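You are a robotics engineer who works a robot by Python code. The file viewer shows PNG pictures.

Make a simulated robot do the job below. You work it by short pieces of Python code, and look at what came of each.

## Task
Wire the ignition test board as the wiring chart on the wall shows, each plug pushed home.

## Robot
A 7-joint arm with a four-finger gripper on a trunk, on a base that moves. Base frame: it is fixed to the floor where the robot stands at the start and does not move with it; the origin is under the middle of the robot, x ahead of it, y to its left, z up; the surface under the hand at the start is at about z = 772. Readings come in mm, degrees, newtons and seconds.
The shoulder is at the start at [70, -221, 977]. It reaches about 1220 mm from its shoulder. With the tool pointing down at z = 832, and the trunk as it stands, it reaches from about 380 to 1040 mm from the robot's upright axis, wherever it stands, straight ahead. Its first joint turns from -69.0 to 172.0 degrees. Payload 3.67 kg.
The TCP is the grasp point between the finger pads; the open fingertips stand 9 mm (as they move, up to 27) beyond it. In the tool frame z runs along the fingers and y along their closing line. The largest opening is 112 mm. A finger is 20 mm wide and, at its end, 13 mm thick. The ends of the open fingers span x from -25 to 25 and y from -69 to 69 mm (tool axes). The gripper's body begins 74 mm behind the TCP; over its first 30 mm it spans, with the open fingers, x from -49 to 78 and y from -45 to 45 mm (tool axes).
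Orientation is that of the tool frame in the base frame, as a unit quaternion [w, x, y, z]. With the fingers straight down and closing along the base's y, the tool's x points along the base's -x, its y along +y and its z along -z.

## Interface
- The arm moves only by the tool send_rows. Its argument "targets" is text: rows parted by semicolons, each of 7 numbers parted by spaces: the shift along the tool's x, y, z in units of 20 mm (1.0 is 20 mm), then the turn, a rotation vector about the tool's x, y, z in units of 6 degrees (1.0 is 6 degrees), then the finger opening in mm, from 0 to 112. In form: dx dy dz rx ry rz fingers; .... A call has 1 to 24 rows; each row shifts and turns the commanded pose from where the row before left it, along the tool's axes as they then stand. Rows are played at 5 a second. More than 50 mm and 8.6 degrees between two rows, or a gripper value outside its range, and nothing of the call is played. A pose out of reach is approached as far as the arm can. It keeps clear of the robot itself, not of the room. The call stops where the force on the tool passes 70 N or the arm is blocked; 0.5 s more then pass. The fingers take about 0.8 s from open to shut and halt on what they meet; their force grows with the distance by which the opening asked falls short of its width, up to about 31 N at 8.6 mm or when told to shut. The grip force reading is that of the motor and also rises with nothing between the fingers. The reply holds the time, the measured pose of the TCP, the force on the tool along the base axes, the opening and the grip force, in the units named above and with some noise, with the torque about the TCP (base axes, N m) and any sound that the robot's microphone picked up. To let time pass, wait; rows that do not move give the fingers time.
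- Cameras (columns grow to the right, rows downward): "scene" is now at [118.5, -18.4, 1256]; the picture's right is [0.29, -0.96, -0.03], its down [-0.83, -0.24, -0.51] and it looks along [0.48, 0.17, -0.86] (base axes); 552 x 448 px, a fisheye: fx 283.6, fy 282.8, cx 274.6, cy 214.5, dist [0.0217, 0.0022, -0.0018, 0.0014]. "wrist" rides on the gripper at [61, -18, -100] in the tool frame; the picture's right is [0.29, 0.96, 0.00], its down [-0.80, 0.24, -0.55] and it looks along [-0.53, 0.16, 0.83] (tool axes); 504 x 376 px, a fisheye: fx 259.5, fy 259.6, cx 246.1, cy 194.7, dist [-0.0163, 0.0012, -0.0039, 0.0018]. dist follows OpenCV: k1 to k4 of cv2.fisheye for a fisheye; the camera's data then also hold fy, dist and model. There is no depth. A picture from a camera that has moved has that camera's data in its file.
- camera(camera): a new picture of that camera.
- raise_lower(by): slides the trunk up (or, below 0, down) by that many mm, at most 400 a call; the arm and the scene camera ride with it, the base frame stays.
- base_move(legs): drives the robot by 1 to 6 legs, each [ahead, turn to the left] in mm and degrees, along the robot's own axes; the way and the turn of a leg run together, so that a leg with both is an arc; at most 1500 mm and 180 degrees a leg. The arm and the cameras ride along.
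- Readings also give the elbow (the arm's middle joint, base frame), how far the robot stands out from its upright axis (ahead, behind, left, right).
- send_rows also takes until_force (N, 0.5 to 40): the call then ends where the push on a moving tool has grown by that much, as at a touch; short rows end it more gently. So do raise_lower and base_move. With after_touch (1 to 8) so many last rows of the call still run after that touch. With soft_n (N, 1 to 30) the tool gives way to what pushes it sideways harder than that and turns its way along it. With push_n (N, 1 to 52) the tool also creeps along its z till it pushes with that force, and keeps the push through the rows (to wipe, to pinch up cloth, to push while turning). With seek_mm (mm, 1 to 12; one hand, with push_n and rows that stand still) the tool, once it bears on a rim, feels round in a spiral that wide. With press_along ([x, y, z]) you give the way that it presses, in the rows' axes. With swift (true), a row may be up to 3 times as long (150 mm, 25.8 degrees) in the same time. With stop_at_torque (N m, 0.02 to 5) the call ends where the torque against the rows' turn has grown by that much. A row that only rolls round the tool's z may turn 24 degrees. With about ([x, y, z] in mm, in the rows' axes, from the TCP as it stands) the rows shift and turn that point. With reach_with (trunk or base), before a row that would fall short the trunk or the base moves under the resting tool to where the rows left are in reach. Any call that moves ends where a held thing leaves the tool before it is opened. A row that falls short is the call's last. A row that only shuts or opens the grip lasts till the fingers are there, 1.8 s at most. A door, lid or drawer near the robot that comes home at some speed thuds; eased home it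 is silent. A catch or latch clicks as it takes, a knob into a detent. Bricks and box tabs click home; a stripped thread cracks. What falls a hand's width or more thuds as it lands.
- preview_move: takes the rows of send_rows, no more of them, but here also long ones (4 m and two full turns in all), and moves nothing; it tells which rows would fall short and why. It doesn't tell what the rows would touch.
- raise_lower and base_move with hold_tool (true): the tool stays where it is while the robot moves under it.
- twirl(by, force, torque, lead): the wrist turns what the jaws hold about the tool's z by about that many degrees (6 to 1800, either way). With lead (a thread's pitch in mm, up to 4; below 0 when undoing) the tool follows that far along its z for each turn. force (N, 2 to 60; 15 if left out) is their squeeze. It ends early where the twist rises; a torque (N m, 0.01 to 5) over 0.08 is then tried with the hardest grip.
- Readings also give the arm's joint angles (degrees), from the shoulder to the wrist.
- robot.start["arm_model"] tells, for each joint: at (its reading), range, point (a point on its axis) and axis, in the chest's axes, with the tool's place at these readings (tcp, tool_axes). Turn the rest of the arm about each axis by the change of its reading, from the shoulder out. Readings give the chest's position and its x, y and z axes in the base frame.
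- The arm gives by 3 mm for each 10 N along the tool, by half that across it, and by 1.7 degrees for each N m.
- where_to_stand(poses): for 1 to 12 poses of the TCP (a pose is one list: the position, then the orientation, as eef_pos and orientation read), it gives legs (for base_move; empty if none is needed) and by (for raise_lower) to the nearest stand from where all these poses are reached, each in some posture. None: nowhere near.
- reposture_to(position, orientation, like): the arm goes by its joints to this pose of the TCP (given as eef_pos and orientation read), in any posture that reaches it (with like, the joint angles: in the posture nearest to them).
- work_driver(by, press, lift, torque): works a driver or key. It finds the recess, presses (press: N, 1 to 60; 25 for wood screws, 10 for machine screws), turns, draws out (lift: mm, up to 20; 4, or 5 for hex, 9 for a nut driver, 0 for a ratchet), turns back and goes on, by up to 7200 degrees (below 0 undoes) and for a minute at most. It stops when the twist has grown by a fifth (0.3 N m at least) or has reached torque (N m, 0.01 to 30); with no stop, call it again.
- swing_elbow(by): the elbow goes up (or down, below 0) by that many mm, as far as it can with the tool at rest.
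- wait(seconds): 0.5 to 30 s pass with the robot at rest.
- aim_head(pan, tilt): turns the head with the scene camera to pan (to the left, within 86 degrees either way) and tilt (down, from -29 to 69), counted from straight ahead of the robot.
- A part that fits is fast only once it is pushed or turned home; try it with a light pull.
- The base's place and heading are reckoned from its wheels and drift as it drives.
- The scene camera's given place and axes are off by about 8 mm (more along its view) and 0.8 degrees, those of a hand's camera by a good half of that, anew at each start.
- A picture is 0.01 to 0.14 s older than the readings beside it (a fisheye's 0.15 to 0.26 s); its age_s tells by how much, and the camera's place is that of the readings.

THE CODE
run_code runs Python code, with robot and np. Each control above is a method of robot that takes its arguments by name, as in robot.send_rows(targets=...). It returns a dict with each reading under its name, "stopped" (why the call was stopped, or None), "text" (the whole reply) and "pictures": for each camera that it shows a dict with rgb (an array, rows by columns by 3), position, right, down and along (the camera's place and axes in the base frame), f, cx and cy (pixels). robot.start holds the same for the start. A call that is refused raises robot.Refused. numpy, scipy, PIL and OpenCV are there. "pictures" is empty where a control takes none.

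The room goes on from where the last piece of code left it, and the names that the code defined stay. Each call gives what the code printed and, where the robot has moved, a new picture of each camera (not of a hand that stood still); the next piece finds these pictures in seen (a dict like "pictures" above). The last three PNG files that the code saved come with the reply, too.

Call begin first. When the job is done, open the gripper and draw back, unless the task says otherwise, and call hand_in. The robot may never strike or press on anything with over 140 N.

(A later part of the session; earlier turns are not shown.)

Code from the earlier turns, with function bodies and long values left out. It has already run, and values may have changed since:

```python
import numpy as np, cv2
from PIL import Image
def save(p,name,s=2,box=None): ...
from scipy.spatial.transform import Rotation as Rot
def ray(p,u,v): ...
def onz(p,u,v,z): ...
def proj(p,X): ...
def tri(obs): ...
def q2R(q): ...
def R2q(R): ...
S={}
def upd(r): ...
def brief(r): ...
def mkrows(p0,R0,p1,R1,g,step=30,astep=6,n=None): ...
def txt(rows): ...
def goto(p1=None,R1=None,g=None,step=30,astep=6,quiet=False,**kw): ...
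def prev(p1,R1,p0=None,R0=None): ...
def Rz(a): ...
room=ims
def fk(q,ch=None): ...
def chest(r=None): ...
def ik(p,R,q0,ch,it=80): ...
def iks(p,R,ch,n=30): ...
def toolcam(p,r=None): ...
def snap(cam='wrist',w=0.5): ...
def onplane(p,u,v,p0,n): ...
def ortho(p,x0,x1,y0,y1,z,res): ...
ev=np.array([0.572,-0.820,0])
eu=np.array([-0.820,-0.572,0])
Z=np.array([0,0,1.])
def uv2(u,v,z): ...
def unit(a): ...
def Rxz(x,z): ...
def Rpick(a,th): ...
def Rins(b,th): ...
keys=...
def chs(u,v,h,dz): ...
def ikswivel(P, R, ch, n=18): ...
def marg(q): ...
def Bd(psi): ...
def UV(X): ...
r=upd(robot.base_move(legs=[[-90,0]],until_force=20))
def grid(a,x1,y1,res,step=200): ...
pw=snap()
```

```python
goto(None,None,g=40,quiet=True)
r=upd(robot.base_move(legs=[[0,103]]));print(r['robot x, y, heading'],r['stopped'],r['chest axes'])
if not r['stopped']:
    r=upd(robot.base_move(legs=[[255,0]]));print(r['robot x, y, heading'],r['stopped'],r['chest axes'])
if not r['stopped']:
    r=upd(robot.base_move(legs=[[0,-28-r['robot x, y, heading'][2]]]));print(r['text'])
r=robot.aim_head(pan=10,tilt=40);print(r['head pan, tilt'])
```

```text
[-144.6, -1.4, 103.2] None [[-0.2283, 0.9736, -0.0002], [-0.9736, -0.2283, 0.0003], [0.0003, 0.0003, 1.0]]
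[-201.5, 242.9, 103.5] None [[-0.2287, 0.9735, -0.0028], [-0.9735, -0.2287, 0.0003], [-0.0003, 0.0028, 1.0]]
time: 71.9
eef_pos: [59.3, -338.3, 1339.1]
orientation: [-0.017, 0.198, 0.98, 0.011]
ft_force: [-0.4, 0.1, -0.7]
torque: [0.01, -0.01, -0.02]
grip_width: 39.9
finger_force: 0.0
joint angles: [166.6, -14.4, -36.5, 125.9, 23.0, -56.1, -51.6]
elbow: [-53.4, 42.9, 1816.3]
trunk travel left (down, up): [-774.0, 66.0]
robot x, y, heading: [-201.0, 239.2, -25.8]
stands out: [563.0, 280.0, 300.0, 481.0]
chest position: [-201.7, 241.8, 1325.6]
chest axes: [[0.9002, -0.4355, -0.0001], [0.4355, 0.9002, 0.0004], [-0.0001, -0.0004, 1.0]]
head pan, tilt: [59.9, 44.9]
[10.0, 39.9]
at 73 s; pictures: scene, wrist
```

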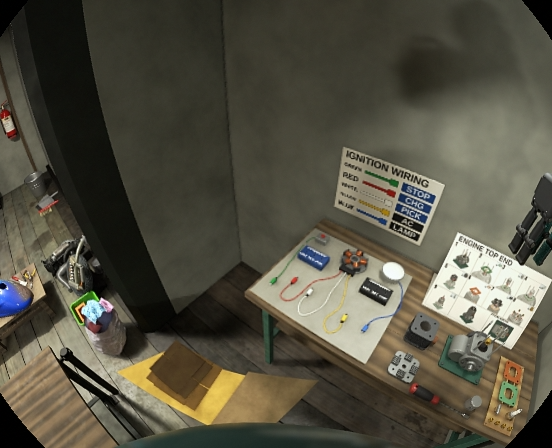

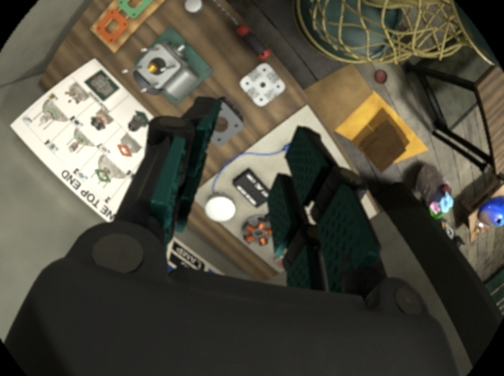

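```python
ps=snap('scene');save(ps,'a.png',6,(270,135,470,370))
ch=chest()
keys['chg']=(uv2(-430,455,838),Rins(Bd(15),8));keys['stop']=(uv2(-358,455,838),Rins(Bd(15),8));keys['look']=(uv2(-250,330,1050),Rpick(ev,8))
for k,(P,R) in keys.items():
    qs=ikswivel(P,R,ch)
    qs=[q for q in qs if q[5]>0]
    qs=sorted(qs,key=lambda q:q[0])
    print(k)
    for q in qs[::max(1,len(qs)//3)]:
        e=fk(q,ch)[2][3];print('  ',q.round(0),'elbow uvz',UV(e))
```

```text
green
   [ 39.  -4. 144.  70.  27. 107.  67.] elbow uvz [-34.5 132.4 942.4]
   [ 50.   6. 121.  70.  52.  97.  80.] elbow uvz [   5.9  224.8 1004. ]
   [66. 11. 93. 70. 76. 81. 88.] elbow uvz [   9.7  298.6 1114.1]
red
   [ 54.  16. 107.  84.  47.  91. -89.] elbow uvz [  79.9  275.5 1034.9]
   [ 70.  18.  84.  84.  64.  77. -79.] elbow uvz [  61.9  330.6 1149.5]
   [ 88.  12.  57.  84.  82.  58. -73.] elbow uvz [  -1.5  340.8 1286.9]
   [104.  -6.  27.  84. 113.  33. -78.] elbow uvz [-126.   263.6 1416.3]
white
   [ 50.  24. 108.  95.  47.  93. -87.] elbow uvz [ 157.4  279.9 1023.6]
   [ 70.  26.  82.  95.  62.  77. -76.] elbow uvz [ 134.3  346.1 1155.8]
   [ 91.  18.  53.  95.  78.  56. -68.] elbow uvz [  55.7  360.3 1308.2]
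yellow
   [ 43.  41. 111. 113.  46.  92. -87.] elbow uvz [ 317.3  265.5 1031.2]
   [ 79.  40.  66. 113.  61.  68. -69.] elbow uvz [ 258.   363.5 1231.5]
   [111.   7.  18. 113.  71.  24. -43.] elbow uvz [ -11.3  314.3 1476. ]
   [114. -18.  -1. 113. -25.   5.  71.] elbow uvz [-179.2  186.1 1497.1]
blue
   [ 23.  38. 144. 108.  52. 105.  71.] elbow uvz [352.7 173.4 947.3]
   [ 37.  47. 124. 108.  63.  92.  79.] elbow uvz [ 382.9  242.3 1036.5]
   [ 72.  52.  78. 108.  79.  69.  87.] elbow uvz [ 360.9  332.4 1207.5]
chg
   [ 21.  -0. 144.  79. -63.  52.  75.] elbow uvz [ 58.9  31.8 851.5]
   [ 47.  16.  99.  79. -34.  77. 100.] elbow uvz [ 94.1 238.9 984. ]
   [ 64.  15.  74.  79. -17.  84. 115.] elbow uvz [  50.6  300.6 1089.6]
   [ 77.   8.  52.  79.  -0.  86. 131.] elbow uvz [ -18.9  314.7 1186.6]
stop
   [ 17.   7. 144.  88. -58.  52.  74.] elbow uvz [130.3  32.1 838. ]
   [ 44.  23. 101.  88. -35.  77.  99.] elbow uvz [167.4 244.3 978.3]
   [ 64.  22.  72.  88. -19.  86. 116.] elbow uvz [ 115.2  319.4 1097.6]
   [ 79.  14.  49.  88.  -2.  90. 134.] elbow uvz [  32.1  338.6 1202.7]
ac
   [  8.  26. 144. 105. -54.  69.  82.] elbow uvz [321.9  40.6 857.4]
   [ 54.  42.  80. 105. -25.  98. 115.] elbow uvz [ 309.   298.2 1078.7]
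   [ 84.  27.  38. 105.   3. 104. 146.] elbow uvz [ 146.8  369.4 1244.9]
lamp
   [  6.  30. 144. 107. -52.  69.  84.] elbow uvz [359.7  44.8 871.9]
   [ 53.  46.  80. 107. -26.  97. 116.] elbow uvz [ 341.2  292.9 1087.6]
   [ 85.  30.  35. 107.   1. 104. 148.] elbow uvz [ 171.   371.7 1252. ]
   [  96.  -11.   -4.  107.   39.   88. -169.] elbow uvz [-150.5  253.8 1341.9]
look
   [ 62.  33. 118. 111.  63. 110. -84.] elbow uvz [ 207.8  336.8 1125.5]
   [ 85.  38.  90. 112.  77.  90. -77.] elbow uvz [ 225.2  374.1 1286.2]
   [116.  28.  51. 112.  95.  61. -75.] elbow uvz [ 164.1  342.6 1510.8]
   [130.  12.  30. 112. 114.  39. -82.] elbow uvz [  63.1  258.7 1632.7]
at 74 s; pictures: scene, wrist, a.png
```

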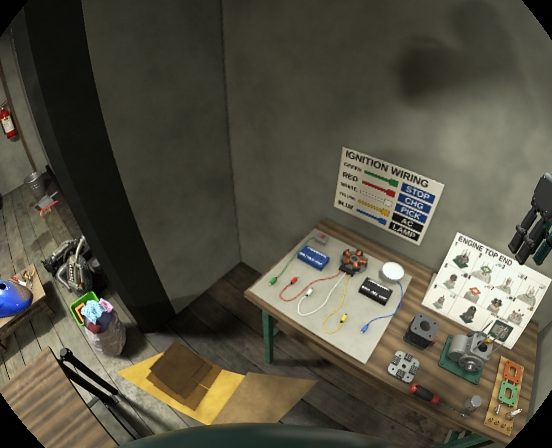

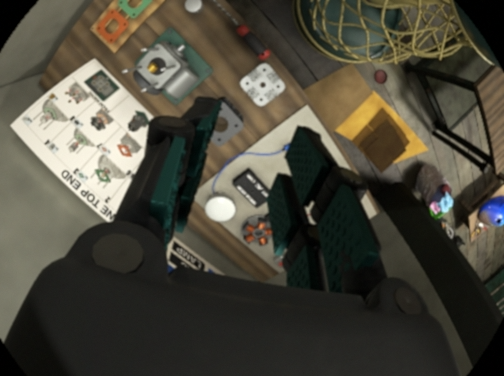

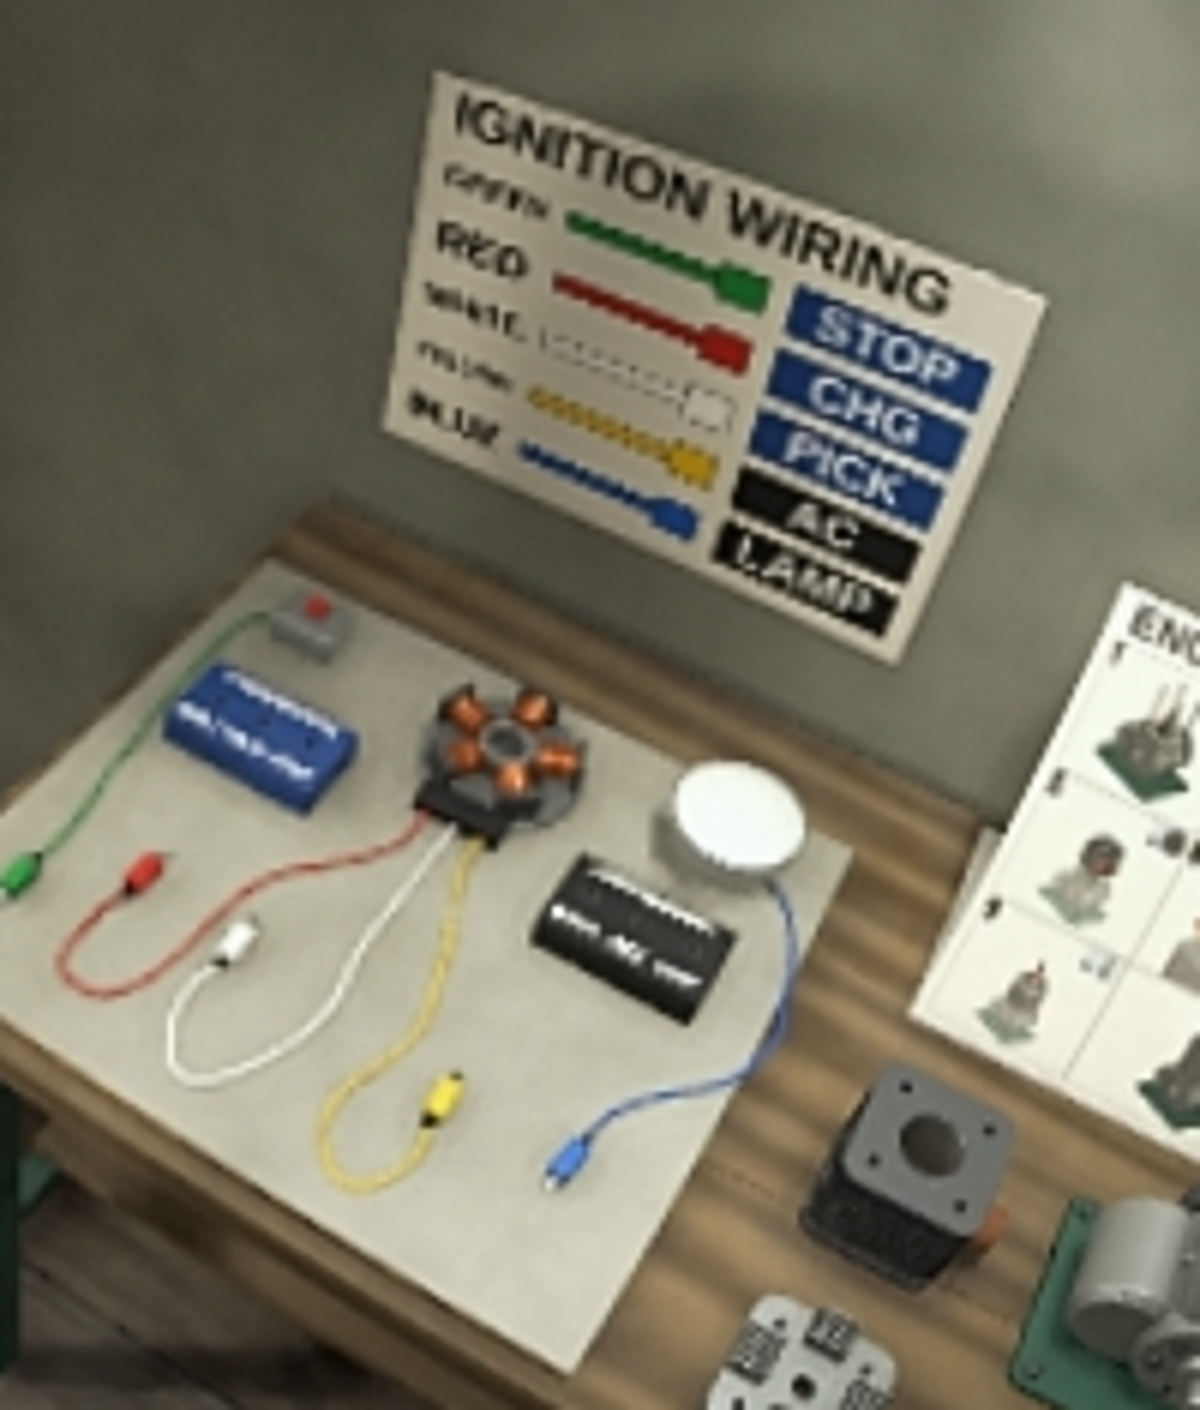

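```python
P,R=uv2(-250,330,1050),Rpick(ev,8)
r=upd(robot.reposture_to(position=[float(x) for x in P],orientation=R2q(R),like=[85,38,90,112,77,90,-77]));brief(r);print(r['text'][-300:])
r=robot.aim_head(pan=-5,tilt=42);print(r['head pan, tilt'])
goto(None,None,g=112)
pw=snap();save(pw,'a.png',2.5)
```

```text
t 80.0 pos [395.3, -126.7, 1050.5] q [0.064, 0.46, 0.885, -0.033] F [-0.2, 0.9, 0.4] T [0.02, -0.01, -0.02] w 39.9 ff 0.0 stop None
   J [88.1, 37.5, 85.9, 111.6, 78.6, 87.6, -75.9] elbow [32.6, -434.4, 1307.5]
, -434.4, 1307.5]
trunk travel left (down, up): [-774.0, 66.0]
robot x, y, heading: [-201.0, 239.2, -25.8]
stands out: [737.0, 280.0, 300.0, 587.0]
chest position: [-202.2, 241.9, 1325.0]
chest axes: [[0.9006, -0.4347, 0.0001], [0.4347, 0.9006, 0.0], [-0.0001, 0.0, 1.0]]
head pan, tilt: [10.0, 39.9]
[-4.9, 42.0]
t 82.4 pos [394.2, -128.8, 1050.3] q [0.064, 0.46, 0.885, -0.032] F [0.1, -0.3, 0.8] T [-0.02, -0.01, 0.01] w 111.9 ff 0.0 stop None
   J [88.1, 37.5, 85.8, 111.7, 78.6, 87.5, -75.9] elbow [31.1, -436.9, 1309.7]
at 83 s; pictures: scene, wrist, a.png
```

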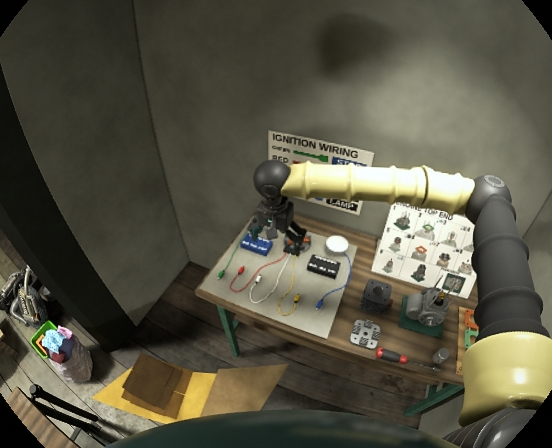

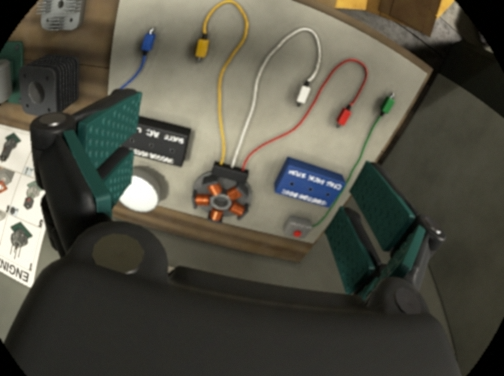

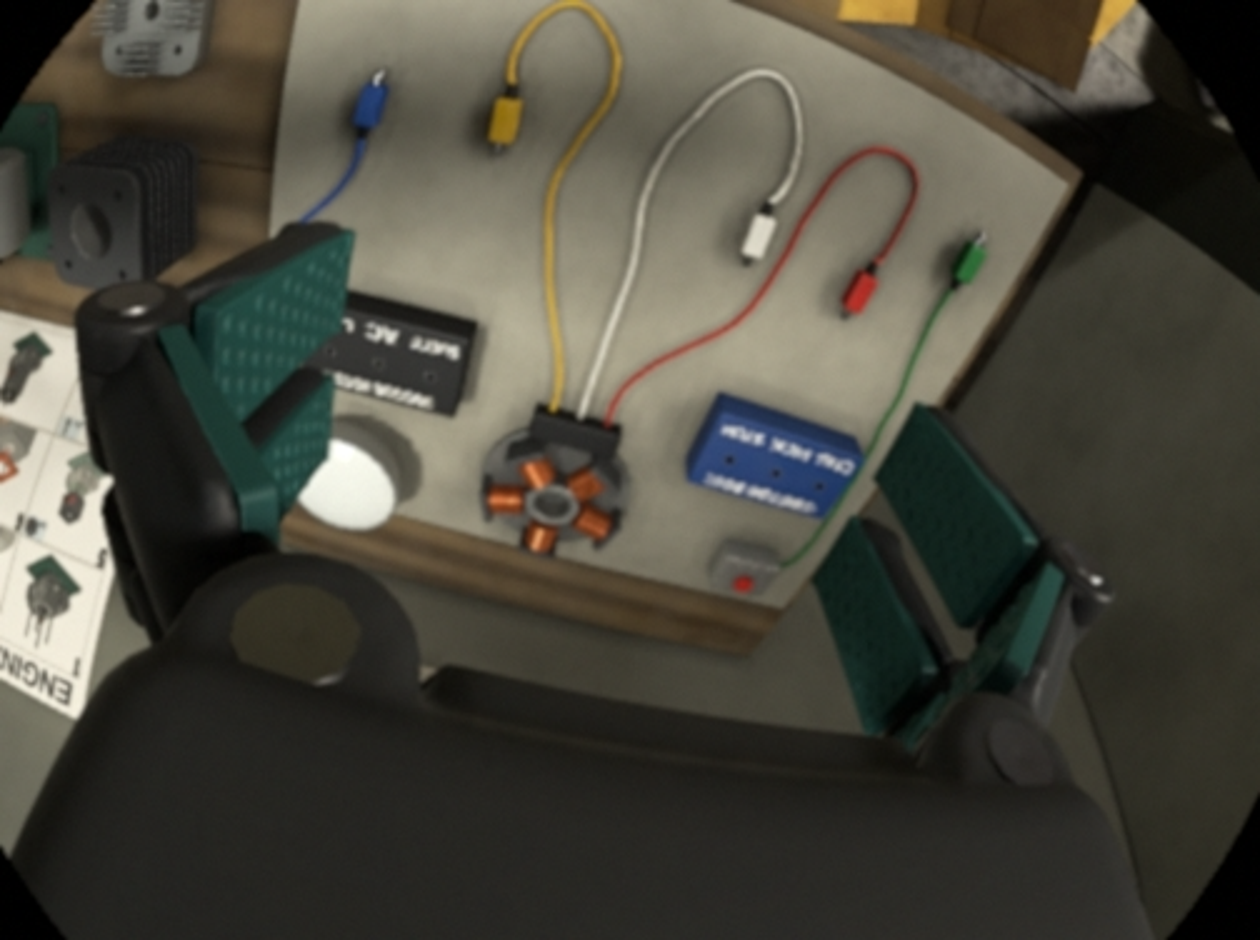

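```python
views=[pw]
def look(u,v,z,yaw,th=0,g=112):
    R=Rpick(Rz(yaw)@ev,th)
    r=goto(uv2(u,v,z),R,g=g,step=25,astep=5,quiet=True)
    if r['stopped'] or 'short' in r['text']: print(r['text'])
    p=snap(w=0.6);views.append(p);print(UV(S['p']),S['r']['joint angles']);return p
look(-120,400,920,0);look(-120,440,880,0,-10);look(-260,380,900,0);look(-390,440,880,0,-10);look(-390,340,870,0,-10)
def mont(ps,name,cols=3,s=1):
    ims=[p['rgb'] for p in ps]
    while len(ims)%cols: ims.append(np.zeros_like(ims[0]))
    a=np.vstack([np.hstack(ims[i:i+cols]) for i in range(0,len(ims),cols)])
    Image.fromarray(a).resize((int(a.shape[1]*s),int(a.shape[0]*s)),Image.BICUBIC).save(name)
mont(views,'a.png');save(views[-1],'b.png',2.5);save(views[-2],'c.png',2.5)
```

```text
[-118.1  398.5  920. ] [78.4, 50.6, 83.3, 107.5, 78.2, 77.7, -92.0]
[-120.5  439.2  880. ] [75.9, 47.8, 83.8, 94.9, 88.8, 76.7, -104.0]
[-261.5  380.6  899.4] [78.9, 35.1, 82.4, 97.0, 79.1, 77.2, -86.9]
[-388.   437.6  881.1] [76.7, 18.9, 86.3, 66.8, 91.5, 79.7, -103.4]
[-391.1  341.6  869.3] [75.1, 20.2, 85.1, 79.6, 87.9, 78.0, -91.4]
at 95 s; pictures: scene, wrist, a.png, b.png, c.png
```

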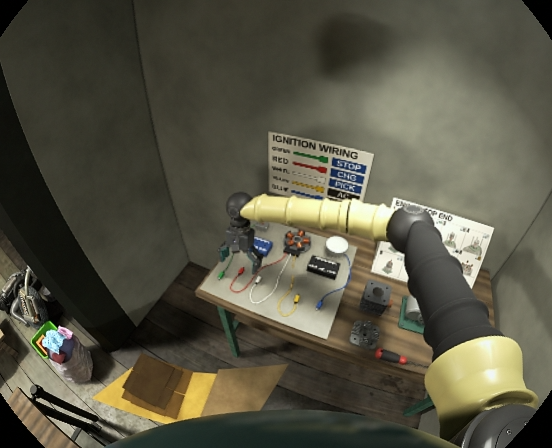

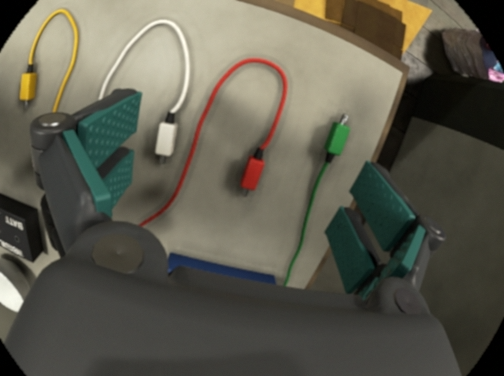

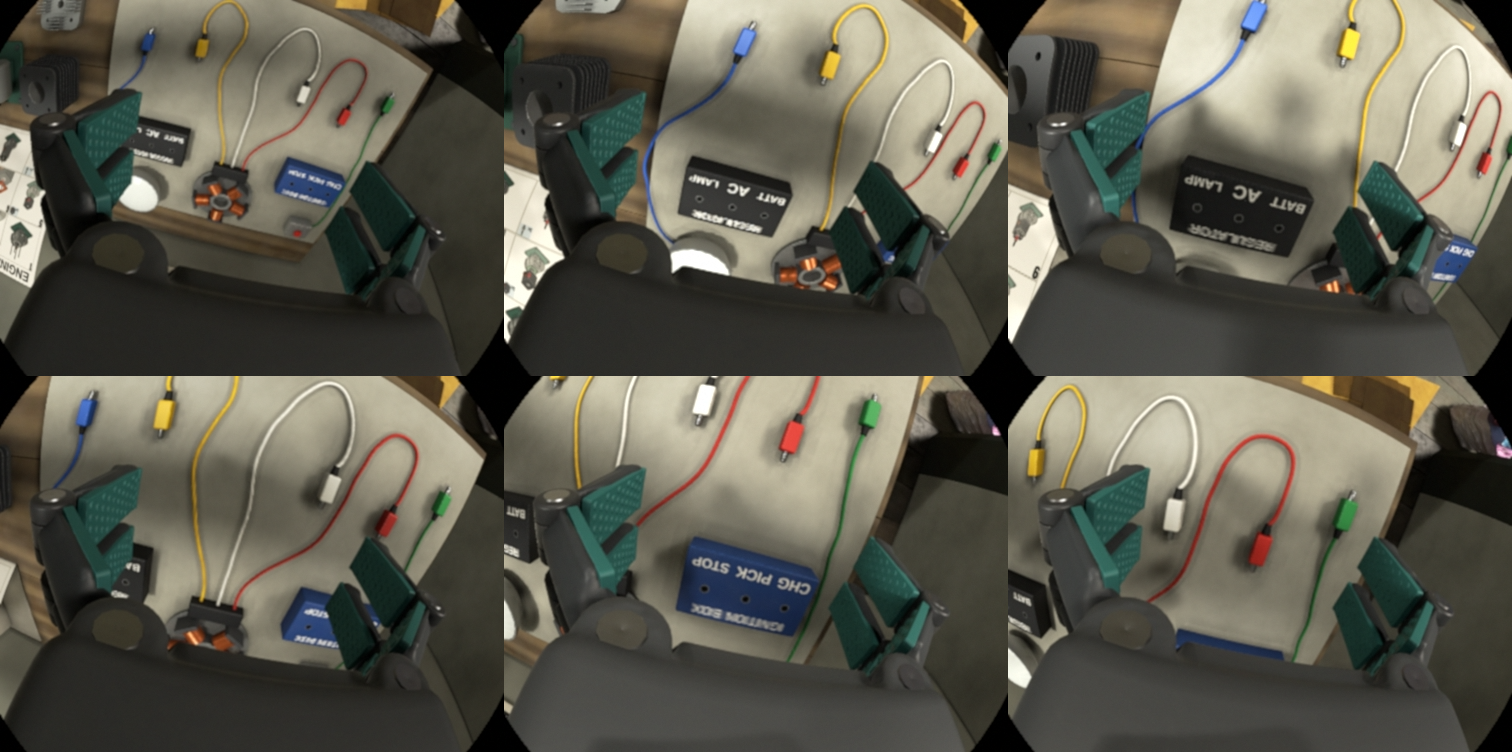

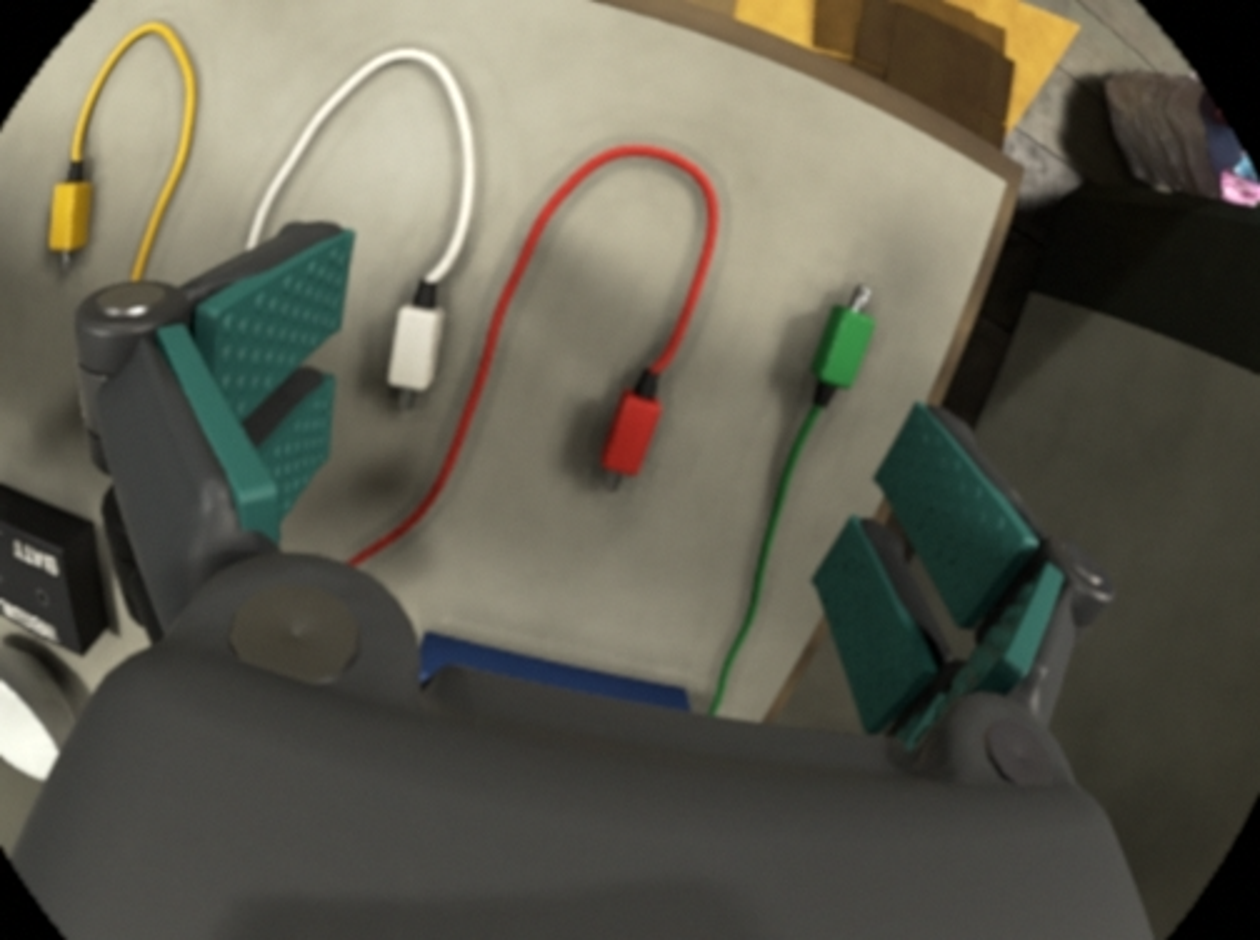

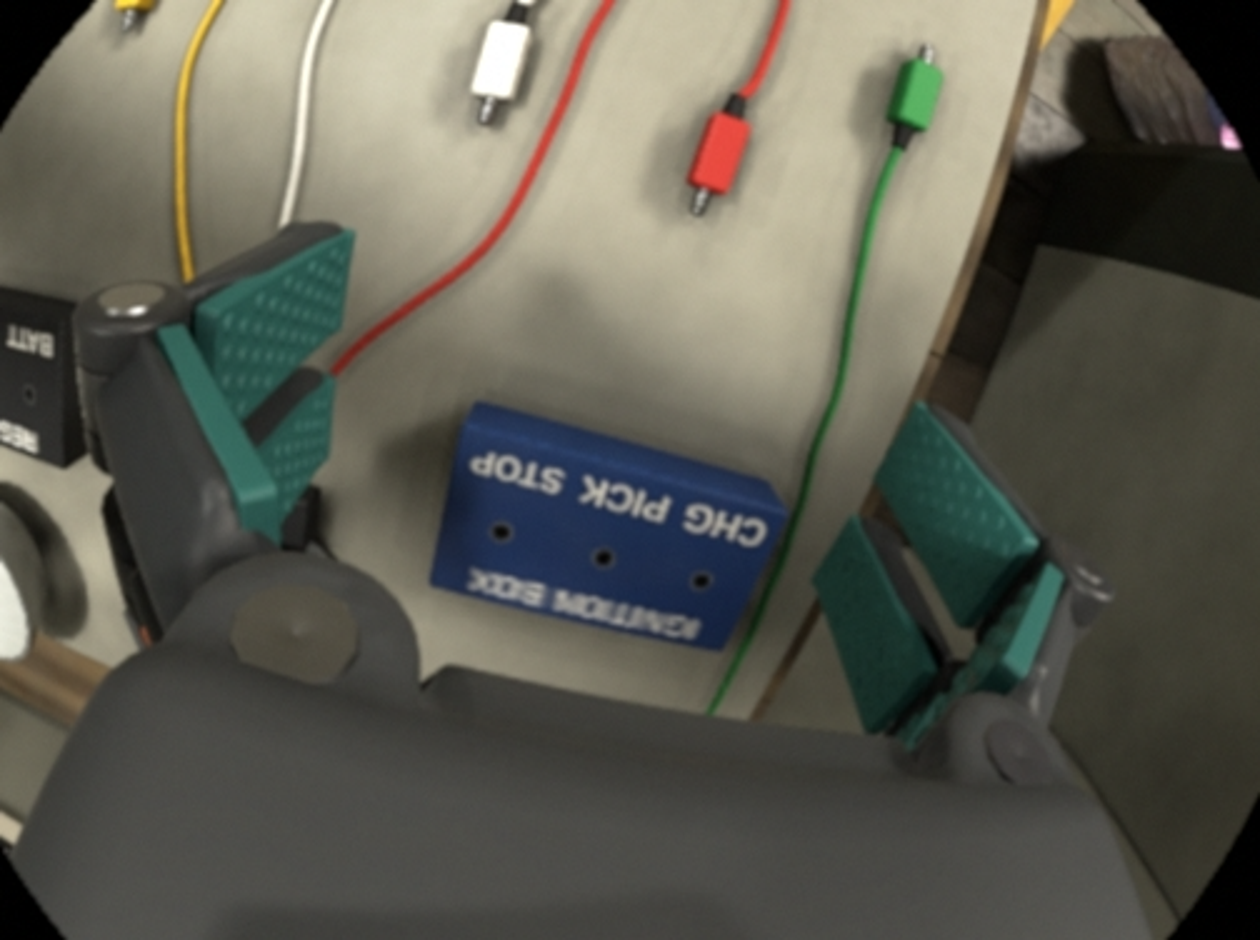

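```python
look(-390,420,890,-90,0);look(-400,400,890,-170,0)
def look2(u,v,z,R,g=112):
    r=goto(uv2(u,v,z),R,g=g,step=25,astep=5,quiet=True)
    if r['stopped'] or 'short' in r['text']: print(r['text'])
    p=snap(w=0.6);views.append(p);print(UV(S['p']),S['r']['joint angles'],UV(np.array(S['r']['elbow'])));return p
look2(-400,420,890,Rins(Bd(10),45));look2(-400,440,880,Rins(Bd(15),15))
look2(-260,380,910,Rins(Bd(10),45))
look2(-130,420,890,Rins(Bd(10),45));look(-130,400,890,-170,0);look(-130,410,890,-90,0)
mont(views[6:],'a.png')
```

```text
[-390.2  420.5  890.6] [77.1, 20.4, 85.7, 75.9, 80.1, 78.8, -3.9]
[-399.2  398.4  890.5] [73.9, 19.8, 90.7, 77.3, 76.5, 82.0, 77.5]
[-400.6  420.7  889.9] [76.5, 20.1, 76.2, 92.0, 30.7, 81.1, 105.8] [  75.2  348.3 1199.9]
[-399.7  439.2  880.7] [74.8, 17.7, 64.6, 90.4, -1.5, 86.6, 119.1] [  58.6  341.6 1177.2]
[-260.3  379.2  908.9] [78.3, 33.9, 72.3, 112.7, 27.0, 86.2, 111.3] [ 196.5  364.2 1223.1]
[-130.3  419.8  888.8] [78.2, 48.6, 68.7, 118.7, 21.2, 78.3, 109.5] [ 329.1  350.1 1239.9]
[-128.4  399.7  890.9] [82.4, 48.4, 75.2, 105.4, 79.6, 71.9, 78.7]
[-130.2  410.5  889.5] [84.7, 47.5, 71.7, 104.1, 80.4, 69.3, -2.1]
at 122 s; pictures: scene, wrist, a.png
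```

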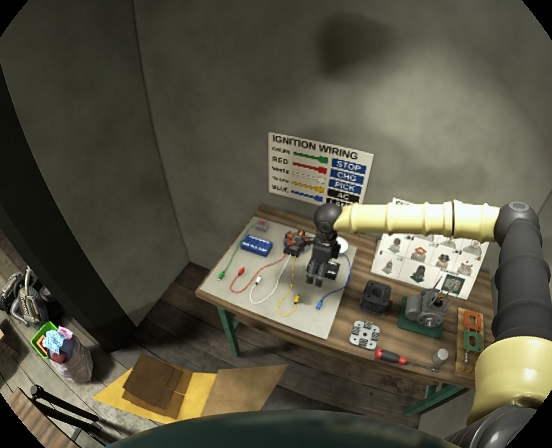

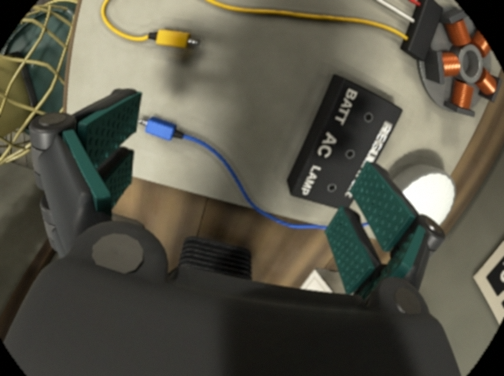

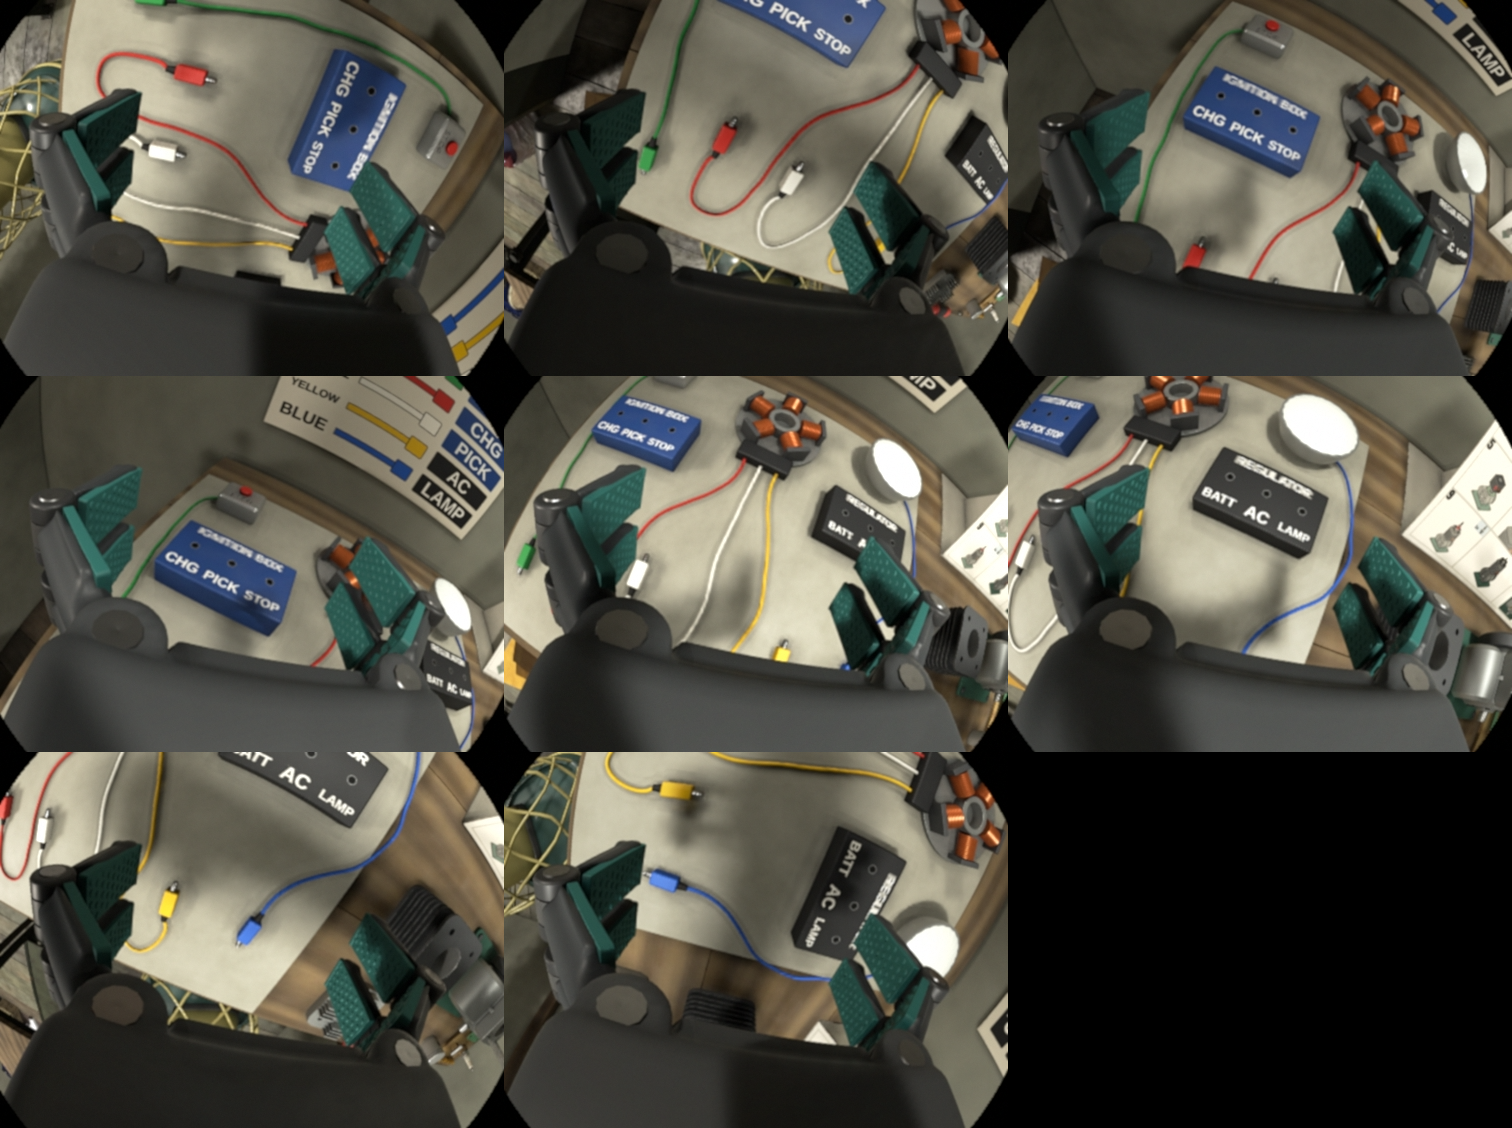

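```python
from scipy.optimize import least_squares
from scipy import ndimage as ndi
init={0:dict(stop=(292,184),pick=(310,189),chg=(328,194)),1:dict(lamp=(199,200),ac=(229,207),batt=(260,214)),2:dict(lamp=(189,208),ac=(231,218),batt=(271,228)),
4:dict(stop=(200,213),pick=(241,223),chg=(280,232)),6:dict(chg=(371,91),pick=(353,129),stop=(337,166)),7:dict(stop=(344,18)),8:dict(chg=(212,96),pick=(249,112),stop=(285,129)),
9:dict(chg=(195,169),pick=(232,187),stop=(269,206)),10:dict(chg=(117,37),pick=(141,45),stop=(167,54),batt=(341,131),ac=(365,144)),11:dict(batt=(223,100),ac=(258,117),lamp=(294,135)),12:dict(lamp=(352,28)),13:dict(batt=(368,117),ac=(350,154),lamp=(332,187))}
def darkc(p,u,v,rad=3):
    g=p['rgb'].astype(float).mean(2);L=ndi.gaussian_laplace(g,1.6)
    u0,v0=int(round(u)),int(round(v));w=L[v0-rad:v0+rad+1,u0-rad:u0+rad+1];j,i=np.unravel_index(w.argmax(),w.shape);u0+=i-rad;v0+=j-rad
    du=(L[v0,u0-1]-L[v0,u0+1])/(2*(L[v0,u0-1]-2*L[v0,u0]+L[v0,u0+1]));dv=(L[v0-1,u0]-L[v0+1,u0])/(2*(L[v0-1,u0]-2*L[v0,u0]+L[v0+1,u0]))
    return u0+du,v0+dv
obs=[(i,n,)+darkc(views[i],*uv) for i,d in init.items() for n,uv in d.items()]
pl={5:dict(red=(253,174),green=(338,139),yellow=(28,86)),4:dict(red=(288,61),green=(366,38)),6:dict(red=(190,73)),7:dict(red=(221,139),green=(143,158)),1:dict(blue=(241,43),yellow=(326,65),red=(458,166)),
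 12:dict(yellow=(169,151),blue=(249,180)),13:dict(yellow=(172,38),blue=(160,128)),3:dict(blue=(87,34),yellow=(165,38),red=(387,146),green=(441,126)),0:dict(blue=(148,42),yellow=(202,47),red=(344,117),green=(387,104))}
def blob(p,u,v):
    a=p['rgb'].astype(float);c=a/(a.sum(2,keepdims=True)+20);c0=c[v-1:v+2,u-1:u+2].mean((0,1));bg=np.array([.335,.333,.29])
    d=(c-bg)@(c0-bg)/((c0-bg)@(c0-bg));m=ndi.binary_opening((d>0.5)&(a.max(2)>45),np.ones((3,3)));l,n=ndi.label(m);ys,xs=np.nonzero(l==l[v,u]);return xs.mean(),ys.mean(),len(xs)
for i,d in pl.items():
    for n,uv in d.items():
        b=blob(views[i],*uv)
        if b[2]<800: obs.append((i,n,b[0],b[1]))
        else: print('skip',i,n,b)
names=sorted(set(o[1] for o in obs))
# nominal hand-eye: mean over views
Ts=[];Rs=[]
for p in views:
    Ts.append(p['R'].T@(p['position']-p['P']));Rs.append(p['R'].T@np.stack([p['right'],p['down'],p['along']],1))
print(np.mean(Ts,0),np.std(Ts,0))
T0=np.mean(Ts,0);RC0=Rot.from_matrix(Rs).mean().as_matrix()
HE=np.zeros(6)
def cam(p,he=None):
    he=HE if he is None else he
    Rc=np.stack([p['right'],p['down'],p['along']],1);Rt=Rc@RC0.T
    Rn=Rt@Rot.from_rotvec(np.radians(he[3:])).as_matrix()@RC0
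    c=dict(p);c['position']=p['position']+Rt@he[:3];c['right'],c['down'],c['along']=Rn.T;return c
X0=np.array([tri([(views[i],u,v) for i,m,u,v in obs if m==n])[0] for n in names])
def res(x):
    cs=[cam(p,x[:6]) for p in views];X=x[6:].reshape(-1,3)
    return np.concatenate([proj(cs[i],X[names.index(n)])-[u,v] for i,n,u,v in obs]+[x[:3]/8,x[3:6]/1.0])
x0=np.r_[np.zeros(6),X0.ravel()];print('rms0',np.sqrt((res(x0)**2).mean()))
sol=least_squares(res,x0,loss='soft_l1');HE=sol.x[:6];print(HE,'rms',np.sqrt((sol.fun**2).mean()))
PTS=dict(zip(names,sol.x[6:].reshape(-1,3)))
for n in names: print(n,PTS[n],UV(PTS[n]))
print([(o[0],o[1],tuple(sol.fun[2*k:2*k+2].round(1).tolist())) for k,o in enumerate(obs)])
```

```text
[ 60.702 -18.003 -99.668] [0.825 1.024 0.871]
rms0 3.62895152292396
[-2.772  0.946 -3.028 -0.142 -0.387 -0.528] rms 1.5306942784034645
ac [ 398.137 -340.514  797.926] [-131.7  507.   797.9]
batt [ 426.268 -318.397  802.46 ] [-167.4  504.9  802.5]
blue [ 275.379 -226.344  780.775] [-96.3 343.1 780.8]
chg [ 656.845 -159.815  800.799] [-447.2  506.8  800.8]
green [564.877   5.823 782.131] [-466.5  318.3  782.1]
lamp [ 367.077 -359.796  800.38 ] [-95.2 505.  800.4]
pick [ 627.026 -180.336  800.776] [-411.   506.5  800.8]
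red [544.971 -67.929 780.729] [-408.   367.4  780.7]
stop [ 597.195 -200.584  801.001] [-375.   506.1  801. ]
yellow [ 336.761 -174.958  780.423] [-176.1  336.1  780.4]
[(0, 'stop', (-0.2, -0.2)), (0, 'pick', (-0.3, -0.2)), (0, 'chg', (-0.2, -0.1)), (1, 'lamp', (0.1, 1.0)), (1, 'ac', (-0.1, 1.1)), (1, 'batt', (0.2, 1.8)), (2, 'lamp', (-0.4, -1.0)), (2, 'ac', (-0.6, -0.6)), (2, 'batt', (-0.2, -0.5)), (4, 'stop', (0.3, -0.3)), (4, 'pick', (0.3, -0.5)), (4, 'chg', (0.1, -0.5)), (6, 'chg', (0.6, -0.1)), (6, 'pick', (0.5, 0.1)), (6, 'stop', (0.3, 0.3)), (7, 'stop', (-0.2, 0.1)), (8, 'chg', (0.5, 0.0)), (8, 'pick', (0.7, -0.0)), (8, 'stop', (0.6, -0.1)), (9, 'chg', (-0.1, -0.1)), (9, 'pick', (-0.3, -0.3)), (9, 'stop', (-0.3, -0.4)), (10, 'chg', (-0.4, 0.2)), (10, 'pick', (-0.2, 0.4)), (10, 'stop', (0.1, 0.5)), (10, 'batt', (-5.4, 10.4)), (10, 'ac', (-0.1, 10.8)), (11, 'batt', (-0.3, -0.7)), (11, 'ac', (-0.5, -0.5)), (11, 'lamp', (-0.1, -0.1)), (12, 'lamp', (-0.4, -0.8)), (13, 'batt', (-0.0, 1.4)), (13, 'ac', (0.4, -0.2)), (13, 'lamp', (-0.4, 0.6)), (5, 'red', (1.1, -0.1)), (5, 'green', (0.7, 0.3)), (5, 'yellow', (-0.1, 0.5)), (4, 'red', (-0.5, 0.1)), (4, 'green', (-0.2, 0.2)), (6, 'red', (0.0, 0.4)), (7, 'red', (0.4, -0.4)), (7, 'green', (0.8, -0.1)), (1, 'blue', (0.2, 0.2)), (1, 'yellow', (0.2, 0.1)), (1, 'red', (0.7, 0.3)), (12, 'yellow', (-0.2, -0.7)), (12, 'blue', (-0.4, -0.7)), (13, 'yellow', (-0.5, 0.8)), (13, 'blue', (-0.3, 0.7)), (3, 'blue', (0.0, -0.1)), (3, 'yellow', (0.4, -0.4)), (3, 'red', (0.4, -0.5)), (3, 'green', (1.0, -0.1)), (0, 'blue', (-0.2, -0.5)), (0, 'yellow', (-0.1, -0.1)), (0, 'red', (-0.2, -0.1)), (0, 'green', (-0.7, -0.8))]
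at 122 s; pictures: none, as the robot has not moved
```

```python
obs=[o for o in obs if not(o[0]==10 and o[1] in('batt','ac'))]
print(np.array(Ts).round(1))
def cam2(p,he=None):
    he=HE if he is None else he
    Rt=p['R'];Rn=Rt@Rot.from_rotvec(np.radians(he[3:])).as_matrix()@RC0
    c=dict(p);c['position']=p['P']+Rt@(T0+he[:3]);c['right'],c['down'],c['along']=Rn.T;return c
for f in (cam2,cam):
    def res(x):
        cs=[f(p,x[:6]) for p in views];X=x[6:].reshape(-1,3)
        return np.concatenate([proj(cs[i],X[names.index(n)])-[u,v] for i,n,u,v in obs]+[x[:3]/8,x[3:6]/1.0])
    sol=least_squares(res,x0,loss='soft_l1');print(f.__name__,sol.x[:6],'rms',np.sqrt((sol.fun**2).mean()))
    for n,X in zip(names,sol.x[6:].reshape(-1,3)): print('  ',n,UV(X))
HE=sol.x[:6];PTS=dict(zip(names,sol.x[6:].reshape(-1,3)))
for k in range(4):
    p=snap();print(p['P'],p['position'],p['R'].T@(p['position']-p['P']))
```

```text
[[  61.1  -18.   -99.2]
 [  59.8  -17.2  -98.4]
 [  59.8  -18.2 -100.5]
 [  60.3  -19.8 -100.6]
 [  59.5  -17.2 -100.3]
 [  60.   -20.1 -101.1]
 [  59.6  -18.4  -99.3]
 [  62.   -18.4  -99.8]
 [  61.3  -18.5 -100. ]
 [  60.9  -17.4  -99.3]
 [  61.9  -15.9  -97.8]
 [  61.7  -17.3  -99. ]
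 [  61.   -17.9  -99.7]
 [  60.9  -17.6 -100.4]]
cam2 [-4.993  0.739 -2.765 -0.174  0.112 -0.558] rms 0.6556016458966126
   ac [-131.4  504.4  799.8]
   batt [-167.3  504.5  800.3]
   blue [-96.1 342.7 779. ]
   chg [-447.1  505.5  801.3]
   green [-466.8  317.6  781.7]
   lamp [-95.4 503.4 801.1]
   pick [-411.2  505.1  801.5]
   red [-408.6  366.8  780. ]
   stop [-375.4  504.5  801.8]
   yellow [-176.3  335.6  778.1]
cam [-2.819  0.846 -2.96  -0.133 -0.368 -0.6  ] rms 0.44491696553866
   ac [-131.7  506.4  798.4]
   batt [-168.1  506.5  798.6]
   blue [-96.3 343.2 780.8]
   chg [-447.3  506.7  800.8]
   green [-466.5  318.1  781.8]
   lamp [-95.3 505.2 800.1]
   pick [-411.1  506.5  800.7]
   red [-408.   367.3  780.5]
   stop [-375.1  506.1  800.9]
   yellow [-176.   336.1  780.4]
[ 341.8 -262.2  889.5] [ 380.8 -212.6  990. ] [  60.711  -17.581 -100.432]
[ 341.8 -262.2  889.5] [ 380.9 -212.6  990. ] [  60.793  -17.523 -100.431]
[ 341.8 -262.2  889.5] [ 380.9 -212.6  990. ] [  60.793  -17.523 -100.431]
[ 341.8 -262.2  889.5] [ 380.9 -212.6  990. ] [  60.793  -17.523 -100.431]
at 124 s; pictures: scene, wrist
```

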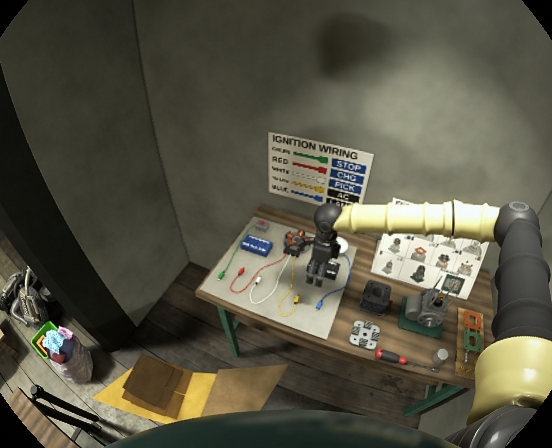

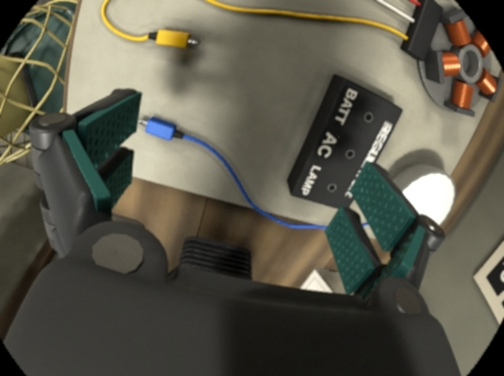

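```python
T0=np.array([60.8,-18.0,-99.8])
def tool_of(p):
    Rc=np.stack([p['right'],p['down'],p['along']],1);Rt=Rc@RC0.T;U_,_,V_=np.linalg.svd(Rt);Rt=U_@V_
    return p['position']-Rt@T0,Rt
def plane_img(c,O,ex,ey,half=(30,30),res=0.125,tick=10):
    xs=np.arange(-half[0],half[0],res);ys=np.arange(half[1],-half[1],-res)
    X,Y=np.meshgrid(xs,ys);Pn=O+X.reshape(-1,1)*ex+Y.reshape(-1,1)*ey
    uv=proj(c,Pn).reshape(X.shape+(2,)).astype(np.float32)
    a=cv2.remap(c['rgb'],uv[...,0],uv[...,1],cv2.INTER_CUBIC)
    for x in np.arange(-(half[0]//tick)*tick,half[0],tick):
        for y in np.arange(-(half[1]//tick)*tick,half[1]+1,tick):
            cv2.circle(a,(int((x+half[0])/res),int((half[1]-y)/res)),2 if (x or y) else 3,(0,255,255) if (x or y) else (255,0,255),-1)
    return a
O=PTS['red'].copy();O[2]=787
row1=[plane_img(cam(views[i]),O,eu,ev) for i in (5,6,7)]
O=PTS['yellow'].copy();O[2]=780.5
row2=[plane_img(cam(views[i]),O,eu,ev) for i in (12,13)]+[plane_img(cam(views[13]),O,ev,Z)]
Image.fromarray(np.vstack([np.hstack(row1),np.hstack(row2)])).save('a.png')
Image.fromarray(np.hstack([plane_img(cam(views[8]),PTS['pick'],eu,ev,(70,50),0.2),plane_img(cam(views[11]),PTS['ac'],eu,ev,(70,50),0.2)])).save('b.png')
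def tcam(p):
    c=dict(p);c['position']=T0+HE[:3];Rn=Rot.from_rotvec(np.radians(HE[3:])).as_matrix()@RC0;c['right'],c['down'],c['along']=Rn.T;return c
ex,ey,ez=np.eye(3)
Image.fromarray(np.hstack([plane_img(tcam(views[4]),np.array([0,s*56,0.]),ex,-ez,(40,50),0.15) for s in (-1,1)])).save('c.png')
```

```text
at 124 s; pictures: a.png, b.png, c.png
```

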